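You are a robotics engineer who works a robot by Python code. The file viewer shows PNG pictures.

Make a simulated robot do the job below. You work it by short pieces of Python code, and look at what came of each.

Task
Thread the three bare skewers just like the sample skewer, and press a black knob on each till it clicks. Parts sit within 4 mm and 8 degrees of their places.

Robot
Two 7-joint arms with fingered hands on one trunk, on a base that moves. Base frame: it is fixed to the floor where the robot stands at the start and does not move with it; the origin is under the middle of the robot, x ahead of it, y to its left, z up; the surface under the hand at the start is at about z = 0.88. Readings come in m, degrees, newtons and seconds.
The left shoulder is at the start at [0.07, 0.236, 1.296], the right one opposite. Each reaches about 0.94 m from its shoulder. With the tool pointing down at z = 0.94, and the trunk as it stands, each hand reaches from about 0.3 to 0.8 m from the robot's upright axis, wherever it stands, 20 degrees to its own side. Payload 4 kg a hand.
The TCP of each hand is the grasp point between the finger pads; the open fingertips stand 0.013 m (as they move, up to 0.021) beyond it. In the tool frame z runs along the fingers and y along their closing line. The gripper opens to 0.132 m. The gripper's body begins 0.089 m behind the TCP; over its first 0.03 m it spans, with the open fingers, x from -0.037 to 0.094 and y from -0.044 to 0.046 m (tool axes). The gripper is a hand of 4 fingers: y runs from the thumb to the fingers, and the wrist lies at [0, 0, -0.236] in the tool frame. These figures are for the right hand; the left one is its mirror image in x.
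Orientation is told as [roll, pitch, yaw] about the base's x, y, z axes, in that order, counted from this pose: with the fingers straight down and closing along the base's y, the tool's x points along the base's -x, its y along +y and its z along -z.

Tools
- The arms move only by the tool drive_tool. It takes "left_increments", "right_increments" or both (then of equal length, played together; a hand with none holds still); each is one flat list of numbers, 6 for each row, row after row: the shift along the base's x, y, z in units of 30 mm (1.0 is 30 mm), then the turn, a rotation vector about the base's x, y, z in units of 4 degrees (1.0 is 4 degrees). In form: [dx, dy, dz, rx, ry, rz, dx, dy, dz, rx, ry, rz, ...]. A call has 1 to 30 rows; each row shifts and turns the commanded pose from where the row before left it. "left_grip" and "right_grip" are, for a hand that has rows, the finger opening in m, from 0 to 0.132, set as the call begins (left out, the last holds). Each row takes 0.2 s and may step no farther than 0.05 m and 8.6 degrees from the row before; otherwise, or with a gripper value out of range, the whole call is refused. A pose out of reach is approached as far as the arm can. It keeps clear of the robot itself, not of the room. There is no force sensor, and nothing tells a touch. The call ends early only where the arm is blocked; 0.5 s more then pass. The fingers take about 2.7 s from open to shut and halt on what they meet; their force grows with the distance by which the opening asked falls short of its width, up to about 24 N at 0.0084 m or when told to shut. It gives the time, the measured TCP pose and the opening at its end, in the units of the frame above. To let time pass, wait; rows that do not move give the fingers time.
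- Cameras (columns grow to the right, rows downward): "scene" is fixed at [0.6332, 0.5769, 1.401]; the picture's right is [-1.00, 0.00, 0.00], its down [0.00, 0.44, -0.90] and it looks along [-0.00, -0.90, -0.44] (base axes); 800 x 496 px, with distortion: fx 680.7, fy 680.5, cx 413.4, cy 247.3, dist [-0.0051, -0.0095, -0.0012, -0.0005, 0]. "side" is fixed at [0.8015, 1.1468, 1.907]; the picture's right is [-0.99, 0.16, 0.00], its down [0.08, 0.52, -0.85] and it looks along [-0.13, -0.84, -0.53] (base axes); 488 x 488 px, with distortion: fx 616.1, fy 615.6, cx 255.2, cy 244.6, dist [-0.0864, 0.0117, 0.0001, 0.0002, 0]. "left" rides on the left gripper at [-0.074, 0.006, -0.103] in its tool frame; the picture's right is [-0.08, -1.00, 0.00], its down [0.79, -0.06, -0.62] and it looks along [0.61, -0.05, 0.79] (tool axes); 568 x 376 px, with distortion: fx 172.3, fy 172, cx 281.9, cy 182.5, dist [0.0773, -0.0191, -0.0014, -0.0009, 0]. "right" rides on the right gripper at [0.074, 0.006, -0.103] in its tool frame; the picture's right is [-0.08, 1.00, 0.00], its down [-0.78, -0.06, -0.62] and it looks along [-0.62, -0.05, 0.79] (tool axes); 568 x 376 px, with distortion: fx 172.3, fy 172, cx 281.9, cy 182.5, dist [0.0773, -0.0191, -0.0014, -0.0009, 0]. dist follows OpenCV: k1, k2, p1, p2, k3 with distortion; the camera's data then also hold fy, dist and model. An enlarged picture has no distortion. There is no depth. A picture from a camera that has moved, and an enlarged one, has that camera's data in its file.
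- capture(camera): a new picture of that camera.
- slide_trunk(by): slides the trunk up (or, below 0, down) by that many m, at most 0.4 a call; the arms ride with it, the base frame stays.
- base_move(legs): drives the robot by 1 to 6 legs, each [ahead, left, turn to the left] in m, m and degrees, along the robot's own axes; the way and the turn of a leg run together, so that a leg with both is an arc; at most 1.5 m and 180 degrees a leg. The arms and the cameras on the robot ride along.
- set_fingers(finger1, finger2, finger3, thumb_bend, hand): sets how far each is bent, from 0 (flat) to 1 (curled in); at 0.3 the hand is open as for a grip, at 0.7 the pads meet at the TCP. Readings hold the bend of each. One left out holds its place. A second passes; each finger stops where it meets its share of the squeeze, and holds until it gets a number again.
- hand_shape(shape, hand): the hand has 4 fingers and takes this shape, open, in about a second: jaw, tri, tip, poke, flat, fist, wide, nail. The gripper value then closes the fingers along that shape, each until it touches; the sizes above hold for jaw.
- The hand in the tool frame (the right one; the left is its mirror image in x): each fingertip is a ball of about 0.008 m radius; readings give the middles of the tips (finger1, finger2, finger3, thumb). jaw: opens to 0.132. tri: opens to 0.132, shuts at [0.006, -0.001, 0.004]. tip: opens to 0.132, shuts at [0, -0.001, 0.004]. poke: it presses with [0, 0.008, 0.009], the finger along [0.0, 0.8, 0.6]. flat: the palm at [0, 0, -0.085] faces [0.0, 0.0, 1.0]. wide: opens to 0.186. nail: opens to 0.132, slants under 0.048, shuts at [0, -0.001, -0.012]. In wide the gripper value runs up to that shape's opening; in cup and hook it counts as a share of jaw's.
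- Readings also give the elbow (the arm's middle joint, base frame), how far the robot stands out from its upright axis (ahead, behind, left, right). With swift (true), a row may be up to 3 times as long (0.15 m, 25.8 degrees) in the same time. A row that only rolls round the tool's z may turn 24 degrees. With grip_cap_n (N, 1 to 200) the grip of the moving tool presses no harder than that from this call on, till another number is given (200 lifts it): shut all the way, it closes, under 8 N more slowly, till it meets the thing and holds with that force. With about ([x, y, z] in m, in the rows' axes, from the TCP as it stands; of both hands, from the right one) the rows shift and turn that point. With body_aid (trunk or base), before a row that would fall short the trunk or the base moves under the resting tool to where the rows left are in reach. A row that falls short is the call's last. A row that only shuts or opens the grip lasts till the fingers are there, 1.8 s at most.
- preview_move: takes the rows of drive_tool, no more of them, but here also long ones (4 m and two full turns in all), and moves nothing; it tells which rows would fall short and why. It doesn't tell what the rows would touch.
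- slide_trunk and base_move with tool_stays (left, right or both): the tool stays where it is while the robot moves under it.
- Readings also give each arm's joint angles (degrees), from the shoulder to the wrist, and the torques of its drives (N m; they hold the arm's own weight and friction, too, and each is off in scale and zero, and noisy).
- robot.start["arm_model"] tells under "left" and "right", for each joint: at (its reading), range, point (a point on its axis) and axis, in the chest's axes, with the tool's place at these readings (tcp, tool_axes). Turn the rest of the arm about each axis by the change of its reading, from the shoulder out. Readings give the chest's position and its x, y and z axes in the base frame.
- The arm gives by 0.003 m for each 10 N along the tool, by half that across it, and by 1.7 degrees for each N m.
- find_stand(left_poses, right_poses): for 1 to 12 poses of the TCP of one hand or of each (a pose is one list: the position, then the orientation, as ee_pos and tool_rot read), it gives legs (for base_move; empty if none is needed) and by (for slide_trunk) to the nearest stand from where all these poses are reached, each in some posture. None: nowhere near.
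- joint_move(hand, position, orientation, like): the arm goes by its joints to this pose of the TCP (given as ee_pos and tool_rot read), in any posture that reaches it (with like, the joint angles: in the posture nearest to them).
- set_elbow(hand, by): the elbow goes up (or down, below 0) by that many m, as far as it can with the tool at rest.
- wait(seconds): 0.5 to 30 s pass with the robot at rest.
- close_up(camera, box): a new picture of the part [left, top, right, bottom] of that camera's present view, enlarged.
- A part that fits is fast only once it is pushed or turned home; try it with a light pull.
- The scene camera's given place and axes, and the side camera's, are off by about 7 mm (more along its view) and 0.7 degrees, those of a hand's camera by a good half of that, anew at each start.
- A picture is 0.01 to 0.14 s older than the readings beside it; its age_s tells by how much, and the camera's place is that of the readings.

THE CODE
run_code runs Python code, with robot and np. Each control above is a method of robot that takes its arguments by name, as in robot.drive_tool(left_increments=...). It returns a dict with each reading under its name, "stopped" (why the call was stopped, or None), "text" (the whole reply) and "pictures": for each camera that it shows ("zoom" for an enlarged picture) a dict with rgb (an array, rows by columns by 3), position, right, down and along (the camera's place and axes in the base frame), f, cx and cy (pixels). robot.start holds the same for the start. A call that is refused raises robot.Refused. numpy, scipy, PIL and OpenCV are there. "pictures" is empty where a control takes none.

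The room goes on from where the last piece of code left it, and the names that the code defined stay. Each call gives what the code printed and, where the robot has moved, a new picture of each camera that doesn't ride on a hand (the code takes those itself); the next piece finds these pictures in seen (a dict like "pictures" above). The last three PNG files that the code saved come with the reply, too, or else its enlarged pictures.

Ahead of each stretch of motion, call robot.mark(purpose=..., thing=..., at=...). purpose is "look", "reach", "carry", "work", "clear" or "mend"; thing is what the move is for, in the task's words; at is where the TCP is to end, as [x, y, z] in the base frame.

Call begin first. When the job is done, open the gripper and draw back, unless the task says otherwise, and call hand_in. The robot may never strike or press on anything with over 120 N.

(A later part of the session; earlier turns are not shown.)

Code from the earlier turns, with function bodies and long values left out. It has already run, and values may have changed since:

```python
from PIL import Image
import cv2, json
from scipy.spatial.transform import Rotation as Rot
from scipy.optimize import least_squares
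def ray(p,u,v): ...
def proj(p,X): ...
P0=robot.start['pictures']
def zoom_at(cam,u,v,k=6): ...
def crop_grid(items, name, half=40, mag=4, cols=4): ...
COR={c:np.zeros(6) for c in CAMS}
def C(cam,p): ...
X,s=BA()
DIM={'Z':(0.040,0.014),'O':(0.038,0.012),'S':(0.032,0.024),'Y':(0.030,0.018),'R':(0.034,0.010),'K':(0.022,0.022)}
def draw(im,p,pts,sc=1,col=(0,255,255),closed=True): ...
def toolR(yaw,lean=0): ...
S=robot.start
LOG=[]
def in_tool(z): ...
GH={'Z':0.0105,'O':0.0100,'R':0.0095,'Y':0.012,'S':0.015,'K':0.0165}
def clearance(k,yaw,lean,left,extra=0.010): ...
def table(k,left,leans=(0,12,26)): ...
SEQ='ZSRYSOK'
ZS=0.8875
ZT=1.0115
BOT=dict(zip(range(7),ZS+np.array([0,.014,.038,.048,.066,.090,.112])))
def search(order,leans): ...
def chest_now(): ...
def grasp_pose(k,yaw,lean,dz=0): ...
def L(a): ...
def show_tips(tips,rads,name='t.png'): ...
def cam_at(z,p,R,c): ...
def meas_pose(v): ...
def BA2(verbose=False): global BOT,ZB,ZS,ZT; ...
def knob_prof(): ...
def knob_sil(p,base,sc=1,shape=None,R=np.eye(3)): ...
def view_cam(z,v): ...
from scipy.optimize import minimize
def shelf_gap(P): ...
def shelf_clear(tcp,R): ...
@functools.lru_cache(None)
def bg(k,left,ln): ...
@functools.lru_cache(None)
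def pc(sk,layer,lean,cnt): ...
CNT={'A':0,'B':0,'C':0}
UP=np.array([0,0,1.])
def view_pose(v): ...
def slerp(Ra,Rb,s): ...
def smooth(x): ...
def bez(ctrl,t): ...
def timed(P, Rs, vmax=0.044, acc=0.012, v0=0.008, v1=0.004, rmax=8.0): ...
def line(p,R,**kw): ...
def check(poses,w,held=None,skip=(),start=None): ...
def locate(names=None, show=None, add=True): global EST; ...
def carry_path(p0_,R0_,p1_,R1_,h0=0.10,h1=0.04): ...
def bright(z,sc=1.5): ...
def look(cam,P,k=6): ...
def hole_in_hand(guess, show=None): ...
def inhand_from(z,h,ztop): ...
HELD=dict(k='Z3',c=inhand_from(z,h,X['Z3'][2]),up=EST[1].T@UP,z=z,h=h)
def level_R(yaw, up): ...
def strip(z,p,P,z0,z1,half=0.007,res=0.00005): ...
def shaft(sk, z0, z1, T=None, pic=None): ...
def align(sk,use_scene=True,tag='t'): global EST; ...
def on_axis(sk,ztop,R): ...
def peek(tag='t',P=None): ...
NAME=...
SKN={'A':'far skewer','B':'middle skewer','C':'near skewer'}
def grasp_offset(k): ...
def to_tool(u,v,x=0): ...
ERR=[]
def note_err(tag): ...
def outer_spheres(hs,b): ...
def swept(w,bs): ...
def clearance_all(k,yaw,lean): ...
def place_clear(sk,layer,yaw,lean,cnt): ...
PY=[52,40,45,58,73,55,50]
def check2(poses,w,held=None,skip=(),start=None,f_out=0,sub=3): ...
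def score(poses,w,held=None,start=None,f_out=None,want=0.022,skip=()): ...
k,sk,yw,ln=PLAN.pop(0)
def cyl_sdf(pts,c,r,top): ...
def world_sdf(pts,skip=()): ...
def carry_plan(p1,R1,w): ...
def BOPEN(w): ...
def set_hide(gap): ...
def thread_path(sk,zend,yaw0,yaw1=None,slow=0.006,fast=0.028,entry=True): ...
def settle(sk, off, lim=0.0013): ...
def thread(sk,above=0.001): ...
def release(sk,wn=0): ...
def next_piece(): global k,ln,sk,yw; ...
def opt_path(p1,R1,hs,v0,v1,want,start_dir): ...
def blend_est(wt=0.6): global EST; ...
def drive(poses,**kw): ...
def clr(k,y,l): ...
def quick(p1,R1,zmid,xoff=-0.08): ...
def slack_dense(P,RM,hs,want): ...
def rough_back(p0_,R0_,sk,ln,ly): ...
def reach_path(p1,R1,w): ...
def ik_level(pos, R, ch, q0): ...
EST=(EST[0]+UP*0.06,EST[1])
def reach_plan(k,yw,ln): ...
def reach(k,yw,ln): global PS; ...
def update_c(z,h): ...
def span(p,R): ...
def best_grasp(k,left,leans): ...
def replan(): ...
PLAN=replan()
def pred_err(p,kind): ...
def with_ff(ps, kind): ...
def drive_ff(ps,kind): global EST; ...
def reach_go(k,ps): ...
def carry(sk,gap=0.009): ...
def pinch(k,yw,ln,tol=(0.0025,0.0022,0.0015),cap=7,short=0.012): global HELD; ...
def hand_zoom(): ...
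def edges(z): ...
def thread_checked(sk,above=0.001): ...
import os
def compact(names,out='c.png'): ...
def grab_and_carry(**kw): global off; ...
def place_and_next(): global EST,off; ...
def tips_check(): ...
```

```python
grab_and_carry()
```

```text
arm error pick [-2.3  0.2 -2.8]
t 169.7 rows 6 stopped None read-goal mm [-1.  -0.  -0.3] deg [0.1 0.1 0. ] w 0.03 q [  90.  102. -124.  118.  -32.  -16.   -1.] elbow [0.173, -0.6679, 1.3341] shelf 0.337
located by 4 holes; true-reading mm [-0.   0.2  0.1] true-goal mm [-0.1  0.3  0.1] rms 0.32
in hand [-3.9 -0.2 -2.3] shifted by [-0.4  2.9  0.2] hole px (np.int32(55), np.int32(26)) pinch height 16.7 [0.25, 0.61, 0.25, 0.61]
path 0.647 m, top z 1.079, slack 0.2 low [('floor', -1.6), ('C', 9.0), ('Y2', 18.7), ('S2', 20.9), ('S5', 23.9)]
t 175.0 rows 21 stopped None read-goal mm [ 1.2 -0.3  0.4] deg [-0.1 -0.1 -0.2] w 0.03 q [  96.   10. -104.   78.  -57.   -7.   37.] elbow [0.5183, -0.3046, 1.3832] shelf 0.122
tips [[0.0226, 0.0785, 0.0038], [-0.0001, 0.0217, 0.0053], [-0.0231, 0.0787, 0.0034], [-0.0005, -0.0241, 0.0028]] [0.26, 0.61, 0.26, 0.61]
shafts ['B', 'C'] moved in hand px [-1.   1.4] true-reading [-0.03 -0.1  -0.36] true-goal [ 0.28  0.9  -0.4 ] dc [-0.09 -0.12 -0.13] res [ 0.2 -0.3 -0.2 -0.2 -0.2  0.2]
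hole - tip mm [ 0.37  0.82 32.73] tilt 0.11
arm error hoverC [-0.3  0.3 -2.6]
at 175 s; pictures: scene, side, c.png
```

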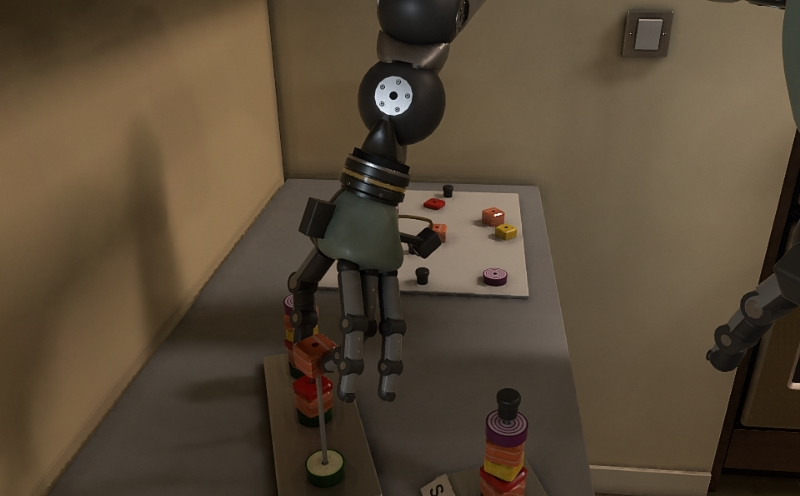

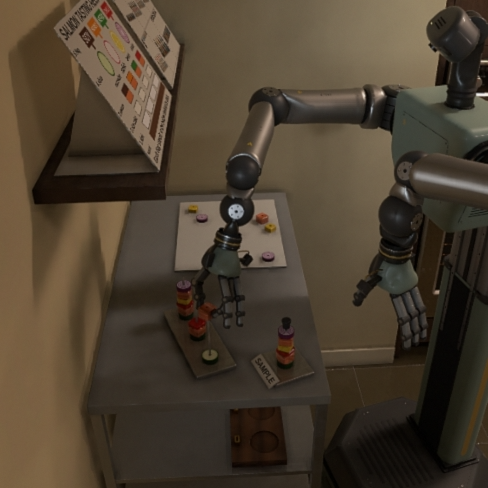

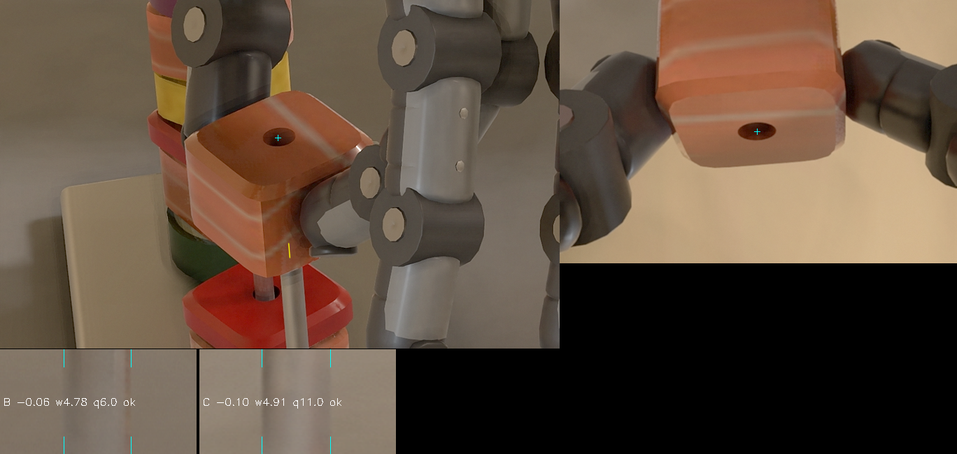

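```python
place_and_next()
```

```text
[('Cs', 8.9), ('C', 13.7), ('Bs', 15.9), ('B', 23.6)]
t 178.0 rows 13 stopped None read-goal mm [-1.9 -0.9 -1. ] deg [-0.1 -0.1 -0.2] w 0.03 q [  85.    7. -110.   71.  -46.  -12.   31.] elbow [0.5124, -0.2873, 1.3135] shelf 0.182
in-hand shift px [0 0] match 0.86 ok True
t 179.5 rows 1 stopped None read-goal mm [-1.9 -0.7 -0.5] deg [-0.1 -0.1 -0.2] w 0.04 q [  85.    7. -110.   71.  -46.  -12.   31.] elbow [0.5124, -0.2873, 1.3135] shelf 0.182
NEXT Y2 B -52 14
path 0.650 m, top z 0.990, slack -0.1 low [('floor', 3.5), ('Cs', 3.7), ('Y2', 4.8), ('Bs', 12.3), ('C', 14.7)]
there and back: every row is in reach
t 184.2 rows 21 stopped None read-goal mm [-0.1 -0.2  0.6] deg [-0.2 -0.1  0.2] w 0.0399 q [  92.   88. -122.  124.  -64.  -31.   91.] elbow [0.2547, -0.6626, 1.3402] shelf 0.291
located by 3 holes; true-reading mm [-0.1 -0.7 -0.1] true-goal mm [ 0.4 -0.7 -0.7] rms 0.56
piece from pinch (along, across, height) mm [ 0.1 -0.8 12.3]
at 184 s; pictures: scene, side, c.png
```

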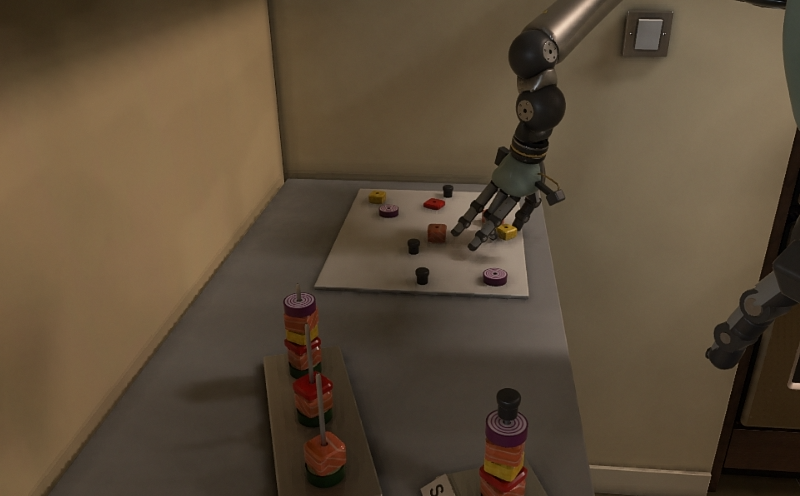

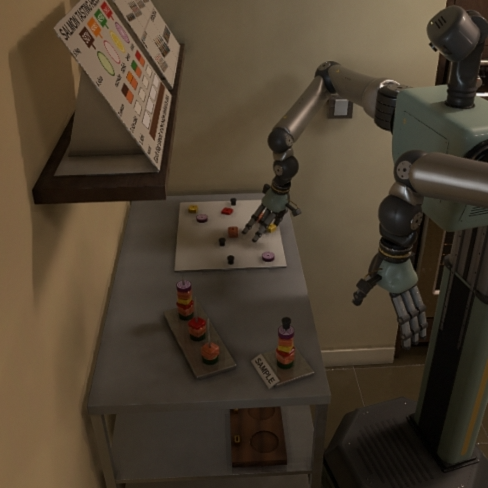

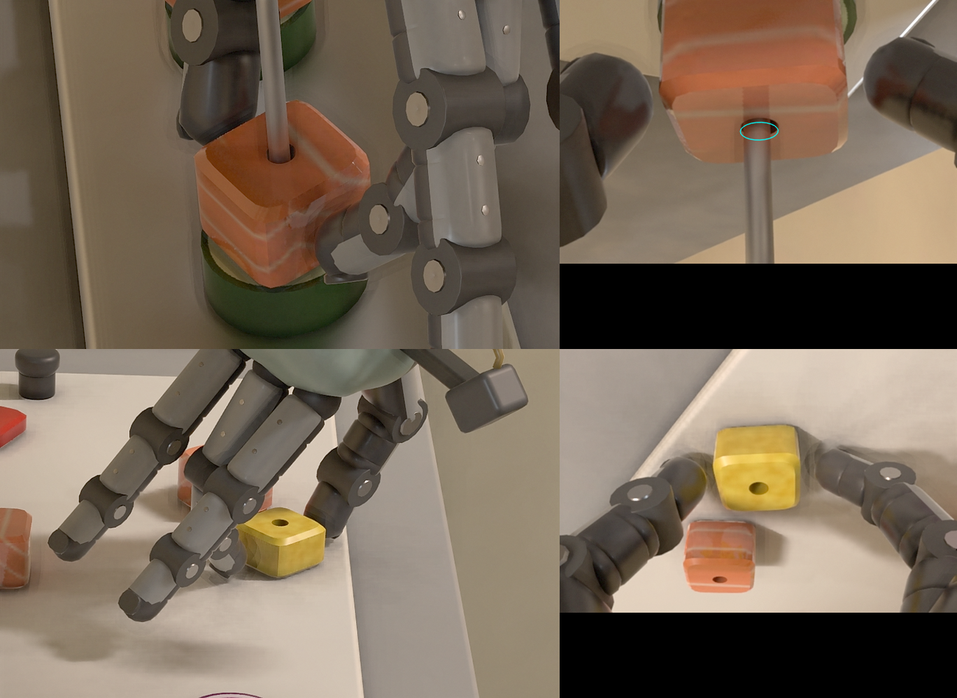

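```python
def carry(sk,gap=0.009):
    t=HELD['k'][0]; ly=CNT[sk]; assert SEQ[ly]==t
    R1=level_R(PY[ly],HELD['up']); p1=on_axis(sk,ZT+gap+DIM[t][1],R1); assert shelf_clear(p1+UP*0.02,R1)>0.012
    ps=carry_plan(p1,R1,DIM[t][0])
    robot.mark(purpose='carry',thing=NAME[t]+' onto the '+SKN[sk],at=L(on_axis(sk,BOT[ly]+DIM[t][1],R1)))
    drive_ff(ps,'hover'); print('tips',S['right_fingertips'],S['right_bend']); set_hide(gap-0.002)
    if t!='K': off=align(sk); note_err('hover'+sk); return off
def settle(sk,off,lim=0.0013):
    if np.hypot(*off[:2])>lim:
        t=HELD['k'][0]; R=level_R(PY[CNT[sk]],HELD['up']); z=(EST[0]+EST[1]@HELD['c'])[2]; ze=min(z-0.001,ZT+DIM[t][1]+0.0035); d=0.25*np.r_[off[:2],0]
        drive([(on_axis(sk,(z+ze)/2,R)+d,R),(on_axis(sk,ze,R)+d,R)]); set_hide(0.002); off=align(sk,tag='t1')
    return off
def thread(sk,above=0.001):
    t=HELD['k'][0]; ly=CNT[sk]
    ps=thread_path(sk,BOT[ly]+DIM[t][1]+above,PY[ly])
    res,_=check2(ps,DIM[t][0],f_out=S['right_bend'][0]+0.02); m=[(j,round(float(d.min())*1000,1)) for j,d in sorted(res.items(),key=lambda e:e[1].min())[:4]]; print(m); assert m[0][1]>2
    drive(ps); peek('t2')
PLAN=[(a,b,c_,22 if a=='S2' else d) for a,b,c_,d in PLAN]; print(PLAN)
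for s_,ly,l in [('B',3,14),('B',4,22),('C',4,14),('B',5,14)]: print(s_,ly,l,round(shelf_clear(np.r_[X[s_][:2],ZT+0.029+GH[SEQ[ly]]+0.004],toolR(PY[ly],l)),3),place_clear(s_,ly,PY[ly],l,dict(A=6,B=6,C=2)))
grab_and_carry()
```

```text
[('S2', 'B', 30, 22), ('R1', 'C', 57, 12), ('O1', 'B', -10, 14), ('Y1', 'C', -17, 14), ('S5', 'C', 85, 14), ('O3', 'C', 35, 14), ('K3', 'A', 35, 18), ('K1', 'B', 35, 12), ('K2', 'C', 35, 12)]
B 3 14 0.024 {'A': 19, 'B': 17, 'C': 25}
B 4 22 0.016 {'A': 32, 'B': 18, 'C': 53}
C 4 14 0.036 {'A': 95, 'B': 36, 'C': 18}
B 5 14 0.028 {'A': 30, 'B': 21, 'C': 29}
arm error pick [-1.6 -1.4 -2.9]
t 186.6 rows 6 stopped None read-goal mm [-0.8  2.2 -0. ] deg [-0.  -0.  -0.1] w 0.0257 q [  92.   88. -122.  124.  -64.  -31.   92.] elbow [0.2569, -0.6601, 1.3397] shelf 0.291
located by 3 holes; true-reading mm [ 0.8 -0.2  0.3] true-goal mm [-0.2  1.7  0.1] rms 0.54
in hand [-0.6 -1.1 -1.6] shifted by [ 1.4  0.9 -0.4] hole px (np.int32(54), np.int32(37)) pinch height 12.4 [0.14, 0.63, 0.2, 0.62]
path 0.620 m, top z 1.088, slack 0.0 low [('floor', -2.4), ('B', 9.0), ('S5', 20.6), ('S2', 26.1), ('shelf', 27.0)]
t 191.3 rows 21 stopped None read-goal mm [0.4 1.8 0.5] deg [-0.1  0.4 -0.3] w 0.0257 q [ 102.   11. -114.   67.  -59.   17.   11.] elbow [0.5138, -0.3175, 1.4086] shelf 0.057
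tips [[0.0229, 0.0892, -0.0016], [-0.0003, 0.0197, 0.0052], [-0.0229, 0.0822, 0.002], [-0.0003, -0.0233, 0.0032]] [0.14, 0.63, 0.22, 0.62]
scene hole rejected (np.float64(399.21857923497265), np.float64(200.85792349726776), np.int32(33), np.int32(21)) 40.80392122789863 20.72725516259527
shafts ['B'] moved in hand px [ 3.9 -1.2] true-reading [ 0.14 -0.12 -0.  ] true-goal [-0.43  2.31  0.58] dc [0.07 0.46 0.09] res [-0.5  0.1  0.1]
hole - tip mm [-0.84  2.51 27.47] tilt 0.38
arm error hoverB [-0.9  1.9 -1.9]
at 191 s; pictures: scene, side, c.png
```

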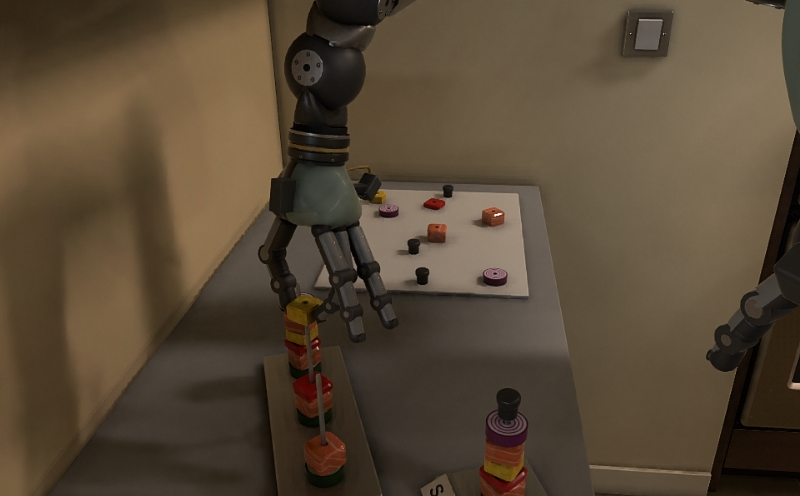

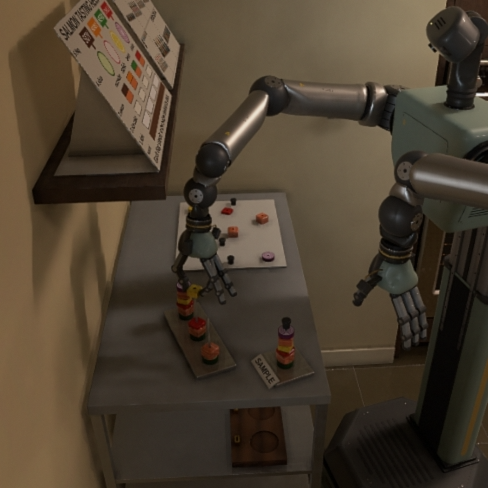

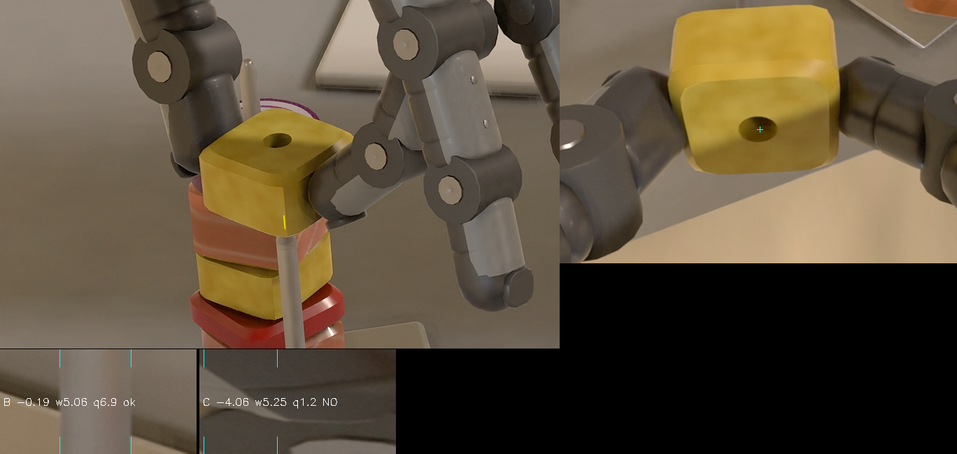

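```python
from scipy.ndimage import map_coordinates
def fit_rim(z,cam,P,nrm,rng=14):
    e1=np.cross(nrm,[0.3,1,0.1]); e1/=np.linalg.norm(e1); e2=np.cross(nrm,e1); t=np.linspace(0,2*np.pi,64,endpoint=False)
    uv=proj(cam,P+0.0035*(np.cos(t)[:,None]*e1+np.sin(t)[:,None]*e2)); c0=proj(cam,P)[0]
    tg=np.roll(uv,-1,0)-np.roll(uv,1,0); n=np.c_[tg[:,1],-tg[:,0]]; n/=np.linalg.norm(n,axis=1,keepdims=True); n*=np.sign(((uv-c0)*n).sum(1))[:,None]
    g=np.log(cv2.GaussianBlur(z['rgb'].astype(np.float32).max(2),(0,0),1.0)+15); gx=cv2.Sobel(g,cv2.CV_32F,1,0)/8; gy=cv2.Sobel(g,cv2.CV_32F,0,1)/8
    def sc_(d):
        q=(uv+d)[:,::-1].T; r=map_coordinates(gx,q,order=1,mode='nearest')*n[:,0]+map_coordinates(gy,q,order=1,mode='nearest')*n[:,1]
        return (np.sign(r)*np.sqrt(np.abs(r))).mean()
    G=[(a,b) for a in np.arange(-rng,rng+1,1.) for b in np.arange(-rng,rng+1,1.)]; v=[sc_(np.array(d)) for d in G]; d=np.array(G[int(np.argmax(v))])
    s=minimize(lambda d:-sc_(d),d,method='Nelder-Mead',options=dict(initial_simplex=[d,d+[.5,0],d+[0,.5]],xatol=0.03))
    return (*(c0+s.x),round(-s.fun,3),0)
def hole_in_hand(guess,up=None):
    z=zoom_at('right',*proj(in_tool(P0['right']),guess)[0]); up=EST[1].T@UP if up is None else up
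    return z,fit_rim(z,in_tool(z),guess,up,28)
def align(sk,tag='t'):
    global EST
    T=[]; pic=robot.capture(camera='right')['pictures']['right']
    p,R=meas_pose(dict(S=LOG[-1],obs=[],pic=pic)); goal=EST; EST=(p,R); SH=[]
    for j in 'ABC':
        if CNT[j]==7: continue
        lo=(BOT[CNT[j]] if CNT[j]<6 else ZS+0.102)+0.004
        hi=ZT-0.005 if j!=sk else ZT-HELD.get('hide',0.007)
        if hi-lo<0.004: continue
        s_=shaft(j,max(lo,hi-0.022),hi,T,pic)
        if s_: SH.append(s_)
    zh,h=hole_in_hand(HELD['c'],HELD['up']); moved=np.array(h[:2])-proj(in_tool(zh),HELD['c'])[0]
    Pw=p+R@HELD['c']; zs=look('scene',Pw-UP*0.01); ps=C('scene',zs); hs_=fit_rim(zs,ps,Pw,UP)
    if hs_[2]<0.13: print('scene hole rejected',hs_); hs_=None
    def f(x):
        pp=p+x[:3]; Rr=Rot.from_rotvec(x[3:6]).as_matrix()@R; c=HELD['c']+x[6:]
        r=[x[:6]/([0.0006]*3+[0.0012]*3),x[6:]/0.0004,(proj(in_tool(zh),c)[0]-h[:2])/0.7]
        if hs_ is not None: r.append((proj(ps,pp+Rr@c)[0]-hs_[:2])/1.0)
        for j,z,u,v in SH:
            pc_=cam_at(z,pp,Rr,COR['right']); d=ray(pc_,u,v); nrm=np.cross(d,UP); nrm/=np.linalg.norm(nrm)
            r.append([(X[j]-pc_['position'])@nrm/(0.0001 if j==sk else 0.0002)])
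        return np.concatenate(r)
    s=least_squares(f,np.zeros(9),x_scale=1e-3)
    EST=(p+s.x[:3],Rot.from_rotvec(s.x[3:6]).as_matrix()@R); HELD['c']=HELD['c']+s.x[6:]
    Pw=EST[0]+EST[1]@HELD['c']; off=Pw-X[sk]
    print('shafts',[x[0] for x in SH],'rim quality',h[2],hs_ and hs_[2],'moved in hand px',moved.round(1),'true-reading',(s.x[:3]*1000).round(2),'dc',(s.x[6:]*1000).round(2),'res',s.fun[9:].round(1))
    print('hole - tip mm',(off*1000).round(2))
    a=bright(zs,1); b=bright(zh,1)
    if hs_ is not None: cv2.drawMarker(a,(int(round(hs_[0])),int(round(hs_[1]))),(0,255,255),cv2.MARKER_CROSS,8,1)
    cv2.drawMarker(b,(int(round(h[0])),int(round(h[1]))),(0,255,255),cv2.MARKER_CROSS,8,1)
    draw(a,ps,np.array([X[sk],X[sk]+UP*0.004]),1,(255,255,0),False)
    im=np.zeros((530,1368,3),np.uint8); im[:499,:800]=a; im[:b.shape[0],800:800+b.shape[1]]=b
    for i,c in enumerate(T): im[380:,513+i*285:513+i*285+281]=c
    Image.fromarray(im).save(tag+'.png')
    return off
off=align(sk); ERR.pop(); note_err('hoverB'); compact(['t'])
```

```text
shafts ['A', 'B'] rim quality 0.404 0.425 moved in hand px [-2.7  0. ] true-reading [ 0.26  0.05 -0.11] dc [ 0.02 -0.32  0.01] res [ 0.2 -0.  -0.1 -0.1 -0.2  0.1]
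hole - tip mm [-0.47  2.49 27.34]
arm error hoverB [-0.8  2.  -2. ]
at 191 s; pictures: c.png
```

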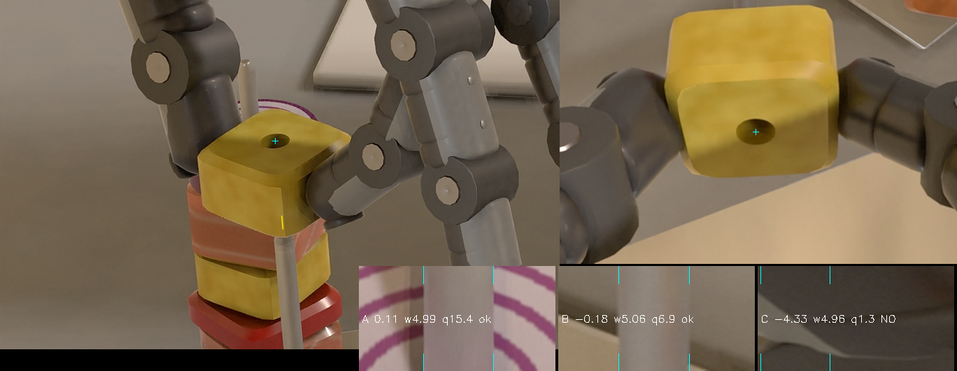

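```python
place_and_next()
```

```text
t 192.6 rows 2 stopped None read-goal mm [-1.2 -1.1  0.8] deg [-0.3 -0.1  0.1] w 0.0257 q [ 101.   12. -115.   68.  -58.   16.   11.] elbow [0.5128, -0.3203, 1.407] shelf 0.059
shafts ['A', 'B'] rim quality 0.427 0.44 moved in hand px [ 0. -0.] true-reading [ 0.68 -0.22 -0.03] dc [-0.05 -0.    0.07] res [-0.   0.   0.1 -0.  -0.   0.1]
hole - tip mm [-0.19 -1.1  21.26]
[('Bs', 5.5), ('B', 12.0), ('As', 24.0), ('C', 33.2)]
t 194.9 rows 10 stopped None read-goal mm [-2.3  0.5  0.4] deg [ 0.2 -0.1  0.1] w 0.0252 q [  93.   11. -116.   64.  -53.   12.    9.] elbow [0.5196, -0.3081, 1.3567] shelf 0.105
in-hand shift px [-1  0] match 0.81 ok True
t 196.6 rows 1 stopped None read-goal mm [-2.1  0.7  0.8] deg [ 0.2 -0.1  0.1] w 0.0401 q [  93.   11. -116.   64.  -53.   12.    9.] elbow [0.5196, -0.3081, 1.3567] shelf 0.105
NEXT S2 B 30 22
path 0.637 m, top z 1.021, slack -0.8 B [('Bs', 4.2), ('S2', 4.3), ('floor', 8.0), ('B', 15.7), ('As', 18.0)]
there and back: every row is in reach
t 202.0 rows 21 stopped None read-goal mm [-0.3 -0.9  0.9] deg [ 0.2  0.  -0. ] w 0.0401 q [ 105.  112. -128.  110.  -48.   -3.  -27.] elbow [0.1197, -0.6683, 1.3065] shelf 0.339
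located by 3 holes; true-reading mm [-0.2 -0.2 -0.5] true-goal mm [-0.1  0.8  0.2] rms 1.01
piece from pinch (along, across, height) mm [-0.7 -0.3 17.7]
at 202 s; pictures: scene, side, c.png
```

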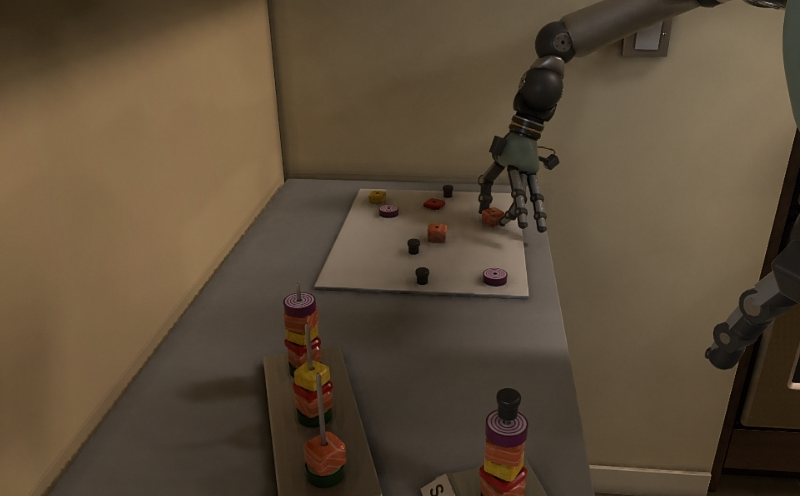

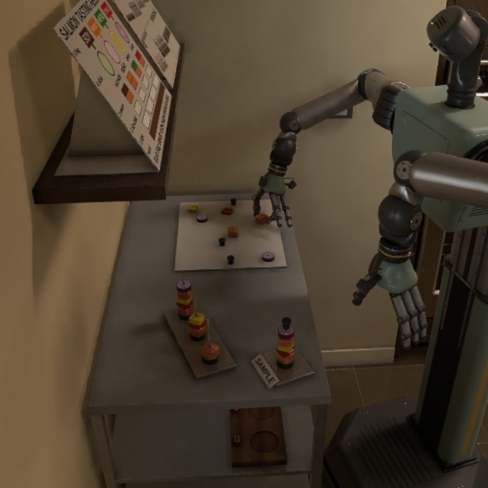

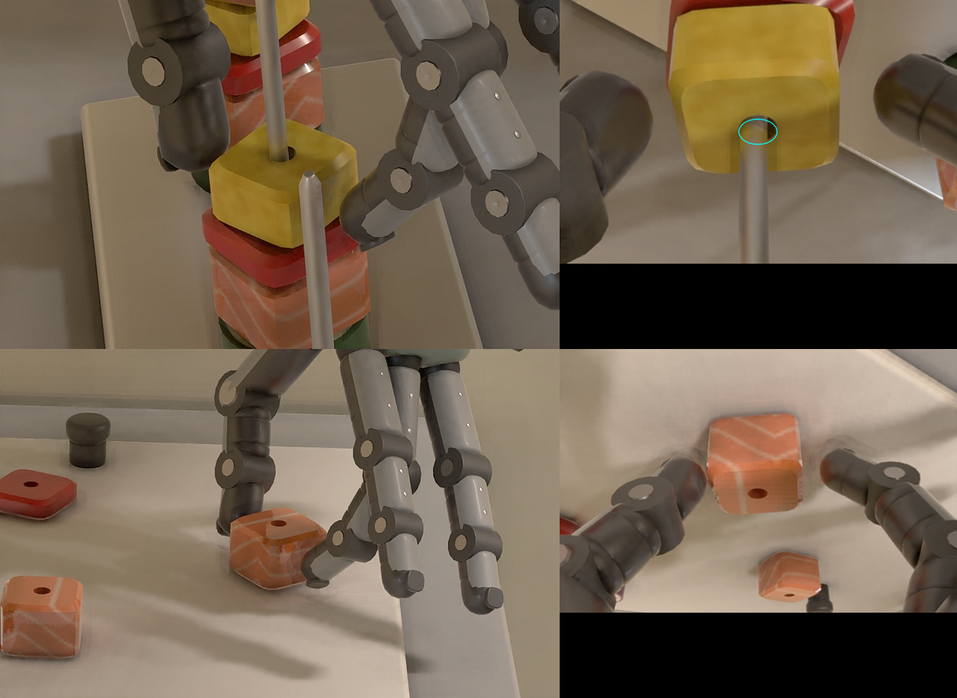

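```python
grab_and_carry()
```

```text
arm error pick [-1.9 -0.2 -2.2]
t 204.3 rows 6 stopped None read-goal mm [0.1 0.4 0.9] deg [ 0.1 -0.2  0.1] w 0.0281 q [ 105.  112. -128.  110.  -48.   -3.  -27.] elbow [0.1197, -0.6683, 1.3065] shelf 0.339
located by 3 holes; true-reading mm [-0.4 -0.2 -1.1] true-goal mm [-0.1  0.3 -0.5] rms 0.71
in hand [-2.6 -0.3 -2.4] shifted by [-0.3  2.   0.1] hole px (np.float64(0.299), 0) pinch height 17.1 [0.25, 0.62, 0.21, 0.61]
path 0.633 m, top z 1.069, slack -0.0 low [('floor', -0.0), ('B', 9.0), ('shelf', 19.7), ('K1', 38.0), ('K2', 38.0)]
t 209.4 rows 20 stopped None read-goal mm [-0.5 -0.2  0.1] deg [-0.2 -0.2 -0.1] w 0.0281 q [ 100.   19. -112.   73.  -52.   17.   -5.] elbow [0.5135, -0.3604, 1.3994] shelf 0.051
tips [[0.0236, 0.0784, 0.0042], [-0.0003, 0.0217, 0.0045], [-0.0229, 0.0777, 0.0035], [0.0002, -0.0222, 0.0027]] [0.26, 0.62, 0.27, 0.61]
shafts ['A', 'B'] rim quality 0.531 0.415 moved in hand px [-0.8  0.3] true-reading [0.31 0.05 0.38] dc [ 0.19 -0.06 -0.31] res [ 0.2 -0.  -0.4  0.3 -0.6  0.5]
hole - tip mm [-0.94 -0.03 33.1 ]
arm error hoverB [-1.4  0.4 -2.5]
at 209 s; pictures: scene, side, c.png
```

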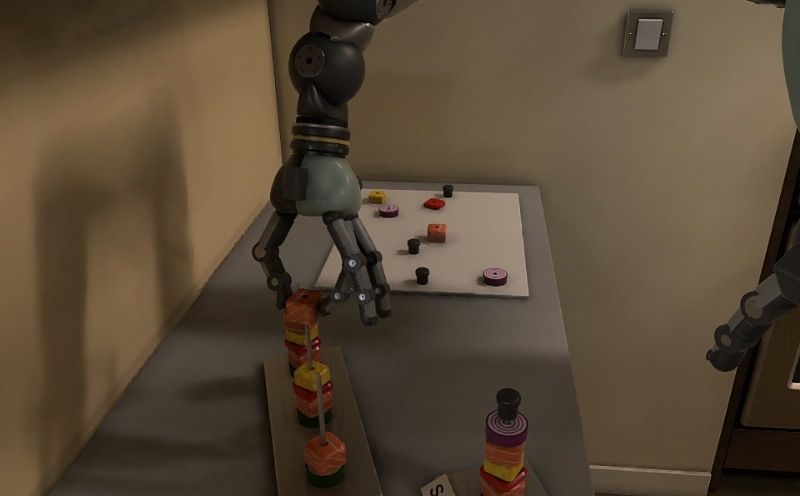

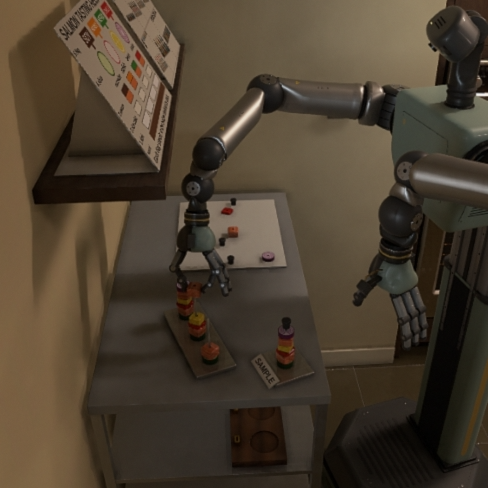

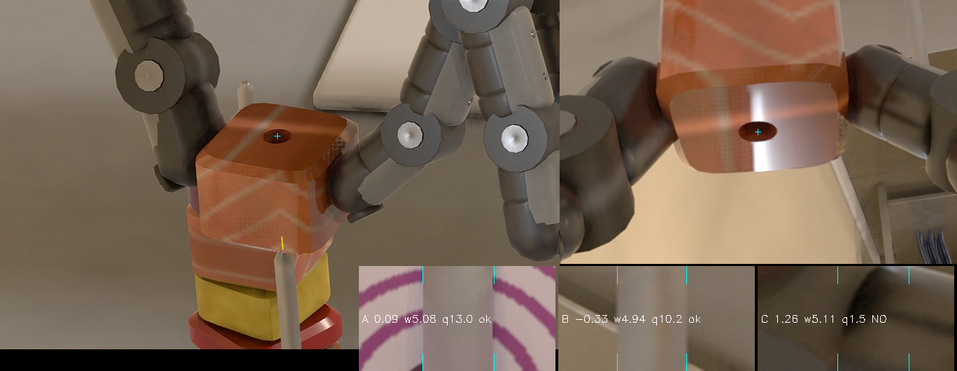

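```python
place_and_next()
```

```text
[('Bs', 10.8), ('B', 13.6), ('shelf', 28.5), ('As', 34.7)]
t 211.8 rows 10 stopped None read-goal mm [-0.5 -1.3  0.2] deg [0.1 0.1 0. ] w 0.0281 q [  94.   18. -115.   69.  -46.   16.   -6.] elbow [0.5154, -0.351, 1.3599] shelf 0.091
in-hand shift px [0 0] match 0.75 ok True
t 213.4 rows 1 stopped None read-goal mm [-0.5 -1.   0.2] deg [-0.1  0.2 -0.1] w 0.0432 q [  94.   18. -115.   69.  -46.   16.   -6.] elbow [0.5154, -0.351, 1.3599] shelf 0.091
NEXT R1 C 57 12
path 0.682 m, top z 1.038, slack 0.1 low [('floor', 1.0), ('R1', 4.3), ('Bs', 5.3), ('A', 17.7), ('B', 17.8)]
there and back: every row is in reach
t 218.2 rows 22 stopped None read-goal mm [-0.5 -1.2  1.8] deg [ 0.2 -0.1  0.1] w 0.0442 q [  97.   80. -128.   71.  -53.   21.  -53.] elbow [0.3043, -0.6449, 1.3433] shelf 0.192
located by 2 holes; true-reading mm [-0.5 -0.3 -1.2] true-goal mm [-0.3 -1.1  0.8] rms 0.93
piece from pinch (along, across, height) mm [ 0.4  1.1 11.3]
at 218 s; pictures: scene, side, c.png
```

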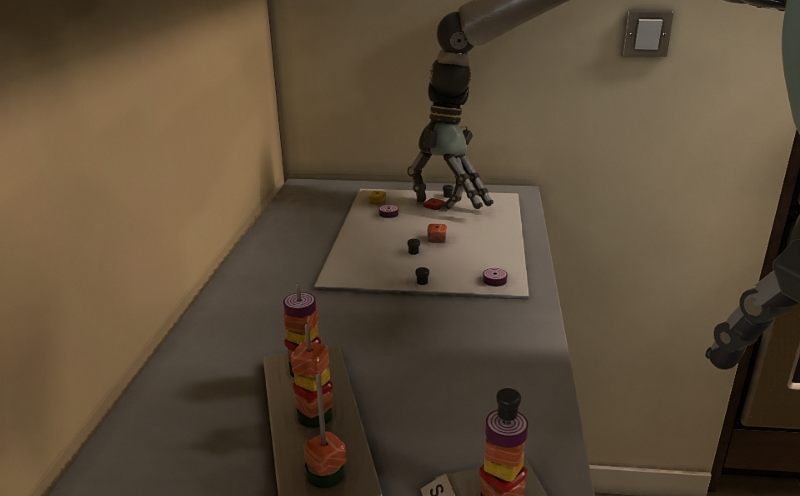

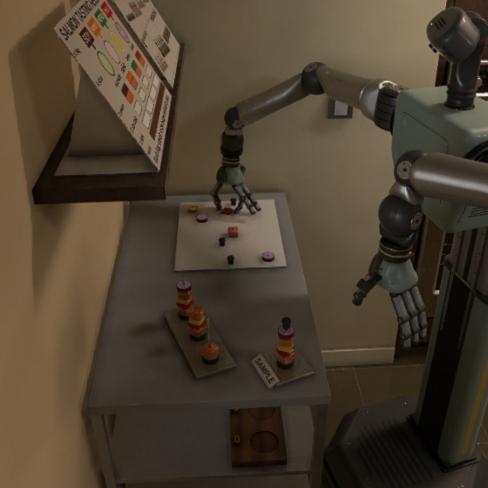

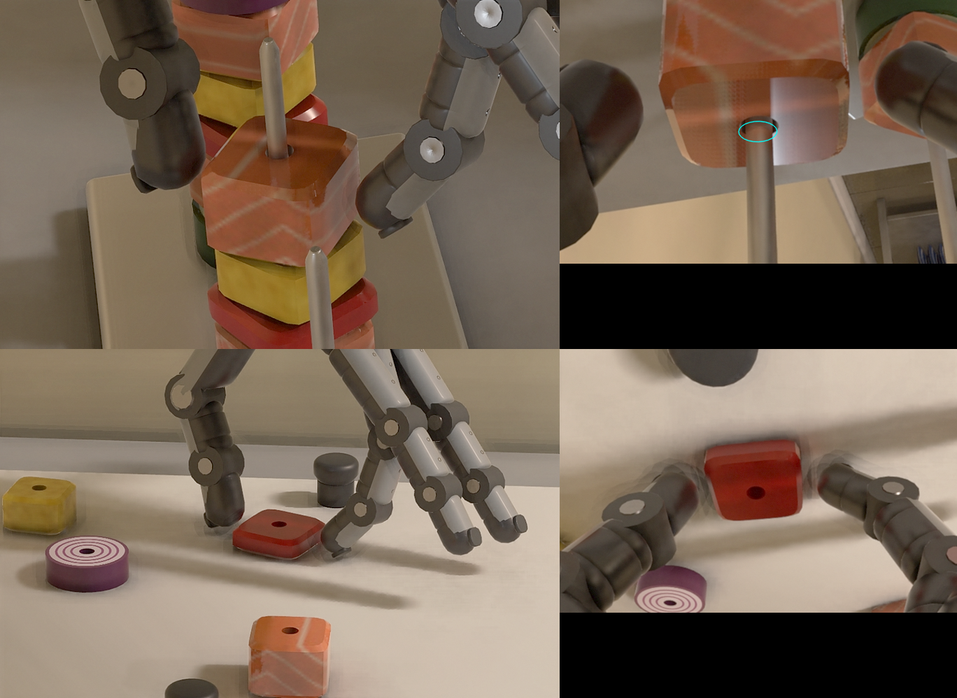

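```python
z=look('scene',X['R1']); h=fit_rim(z,C('scene',z),X['R1'],UP); d=np.array(h[:2])-proj(C('scene',z),X['R1'])[0]; print(d,h[2])
if np.abs(d).max()<1.5: grab_and_carry()
```

```text
[-0.37019444 -0.09140587] 0.439
arm error pick [-2.1 -1.9 -1.5]
t 219.9 rows 6 stopped None read-goal mm [0.1 0.1 0.3] deg [ 0.  -0.3  0. ] w 0.0331 q [  97.   80. -128.   71.  -52.   21.  -53.] elbow [0.3048, -0.6436, 1.3402] shelf 0.193
located by 2 holes; true-reading mm [-0.2 -0.9 -0.5] true-goal mm [ 0.7 -0.3 -0.4] rms 0.66
in hand [-1.1 -1.7  5.2] shifted by [-0.4 -1.6  0.1] hole px (np.float64(0.319), 0) pinch height 10.9 [0.16, 0.62, 0.22, 0.59]
CHECK GRIP 0.000900000000000005
at 220 s; pictures: scene, side, t0.png
```

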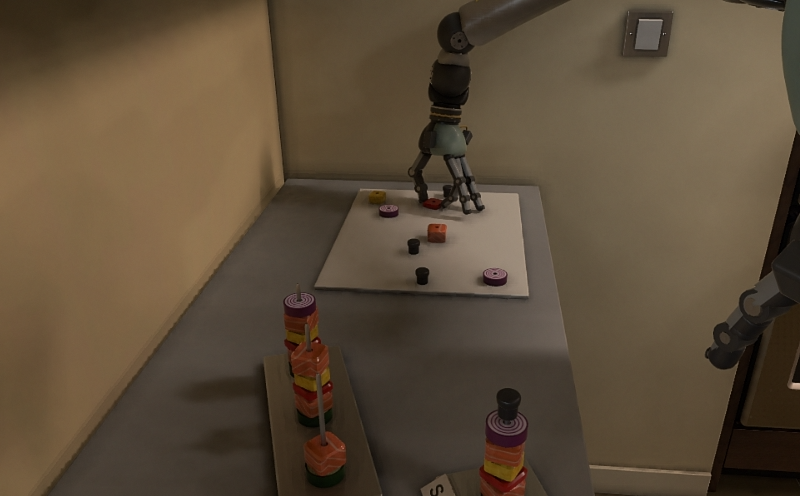

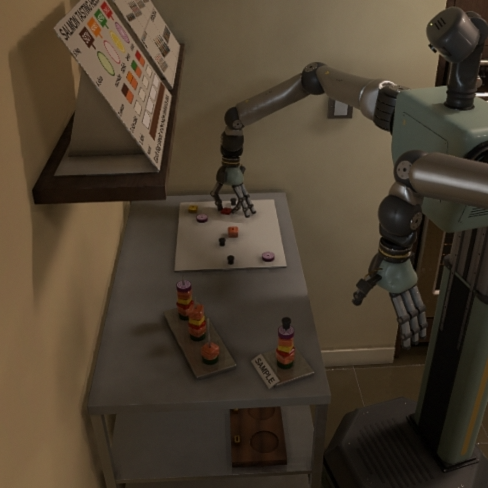

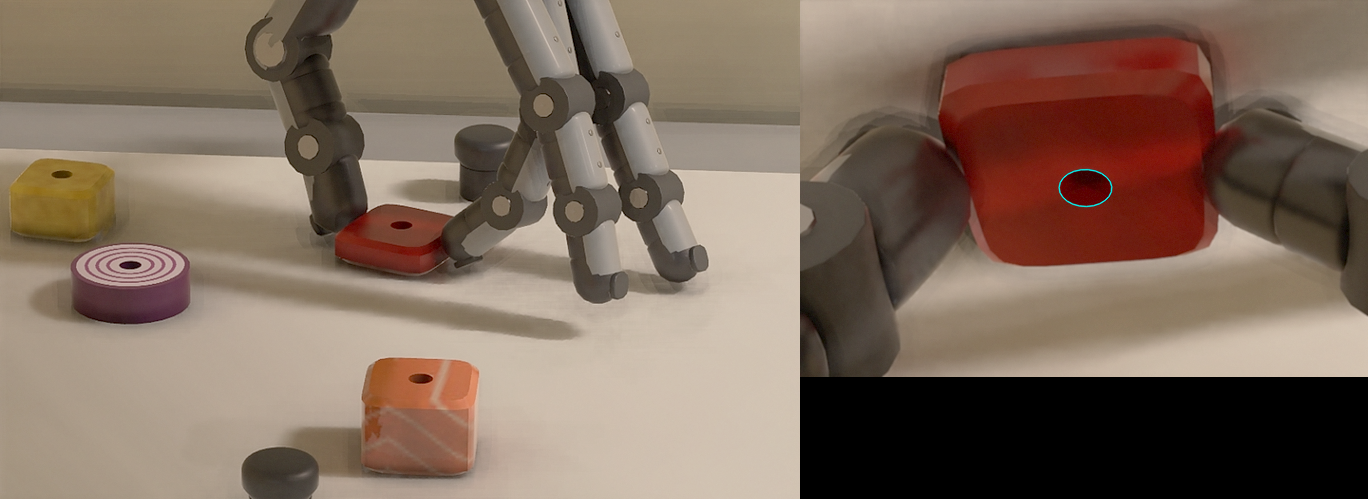

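```python
off=carry(sk); compact(['t'])
```

```text
path 0.758 m, top z 1.063, slack -0.0 low [('floor', -1.1), ('C', 9.0), ('K1', 27.8), ('B', 31.8), ('K2', 38.0)]
t 225.0 rows 23 stopped None read-goal mm [-0.5  1.2 -0.3] deg [0.2 0.  0.1] w 0.032 q [  96.   -2. -105.   56.  -69.    9.   23.] elbow [0.506, -0.2344, 1.3844] shelf 0.086
tips [[0.0227, 0.0934, -0.0039], [0.0004, 0.0222, 0.0048], [-0.0226, 0.09, -0.0029], [-0.0005, -0.0254, 0.0036]] [0.1, 0.61, 0.15, 0.61]
shafts ['B', 'C'] rim quality 0.422 0.413 moved in hand px [ 5.1 -2.5] true-reading [ 0.47  0.56 -0.91] dc [-0.09  0.63  0.64] res [-0.3  0.2  0.2 -0.5  0.1  0. ]
hole - tip mm [-0.46  0.83 17.81]
arm error hoverC [-0.8  0.4 -2.9]
at 225 s; pictures: scene, side, c.png
```

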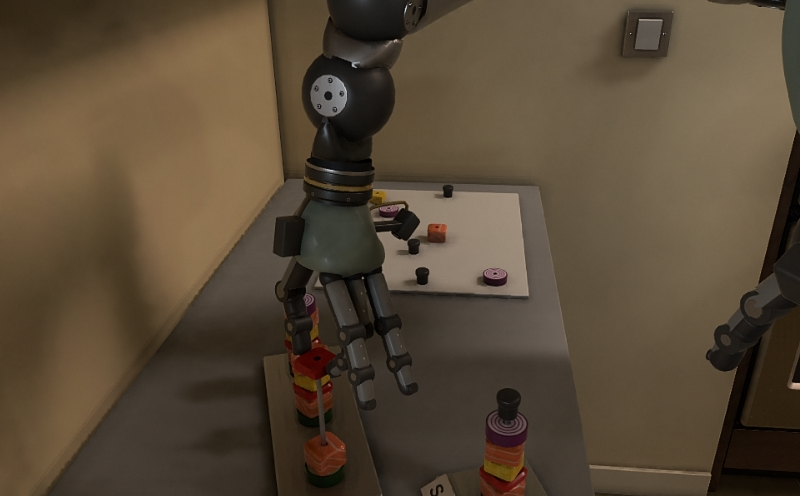

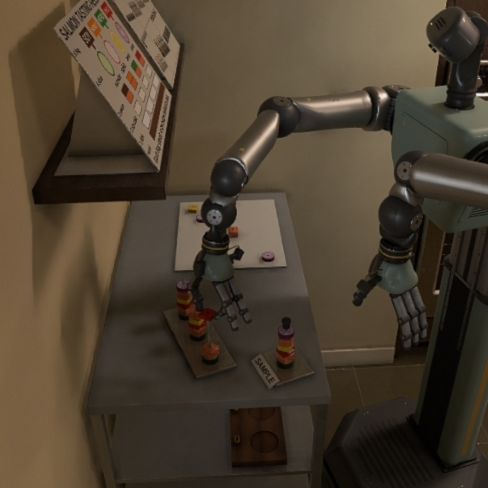

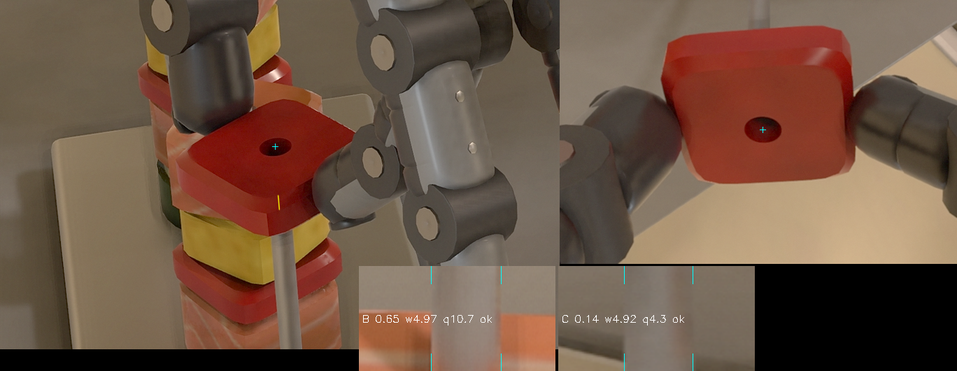

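```python
print(clr('O1',-10,14),[(y,clr('O1',y,14)) for y in (-30,-20,0,10,20,35,50,60)])
place_and_next()
```

```text
(14, 'Y1') [(-30, (26, 'Y1')), (-20, (20, 'Y1')), (0, (8, 'Y1')), (10, (3, 'Y1')), (20, (-1, 'Y1')), (35, (2, 'Y1')), (50, (9, 'Y1')), (60, (15, 'Y1'))]
[('Cs', 6.6), ('C', 14.0), ('Bs', 17.2), ('B', 30.8)]
t 227.5 rows 11 stopped None read-goal mm [0.1 0.3 0.3] deg [-0.2  0.1 -0.5] w 0.032 q [  88.   -4. -109.   49.  -62.    6.   20.] elbow [0.5012, -0.2191, 1.3264] shelf 0.130
in-hand shift px [0 0] match 0.82 ok True
t 229.2 rows 1 stopped None read-goal mm [-0.3  0.5  0.1] deg [-0.2  0.1 -0.5] w 0.0474 q [  87.   -4. -109.   49.  -62.    6.   20.] elbow [0.5012, -0.2191, 1.3264] shelf 0.131
NEXT O1 B -10 14
path 0.727 m, top z 1.017, slack 0.2 Bs [('floor', 1.5), ('O1', 4.3), ('Cs', 6.2), ('Y1', 14.1), ('Bs', 14.4)]
there and back: every row is in reach
t 234.2 rows 23 stopped None read-goal mm [ 0.  -2.6  1.6] deg [ 0.1 -0.1 -0.1] w 0.0476 q [  83.   72. -109.   74.  -51.    0.   21.] elbow [0.3414, -0.6256, 1.3275] shelf 0.165
located by 1 holes; true-reading mm [-0.3 -0.4 -0.2] true-goal mm [ 0.7 -0.9  0.3] rms 0.37
piece from pinch (along, across, height) mm [ 0.8 -0.9 11.3]
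at 234 s; pictures: scene, side, c.png
```

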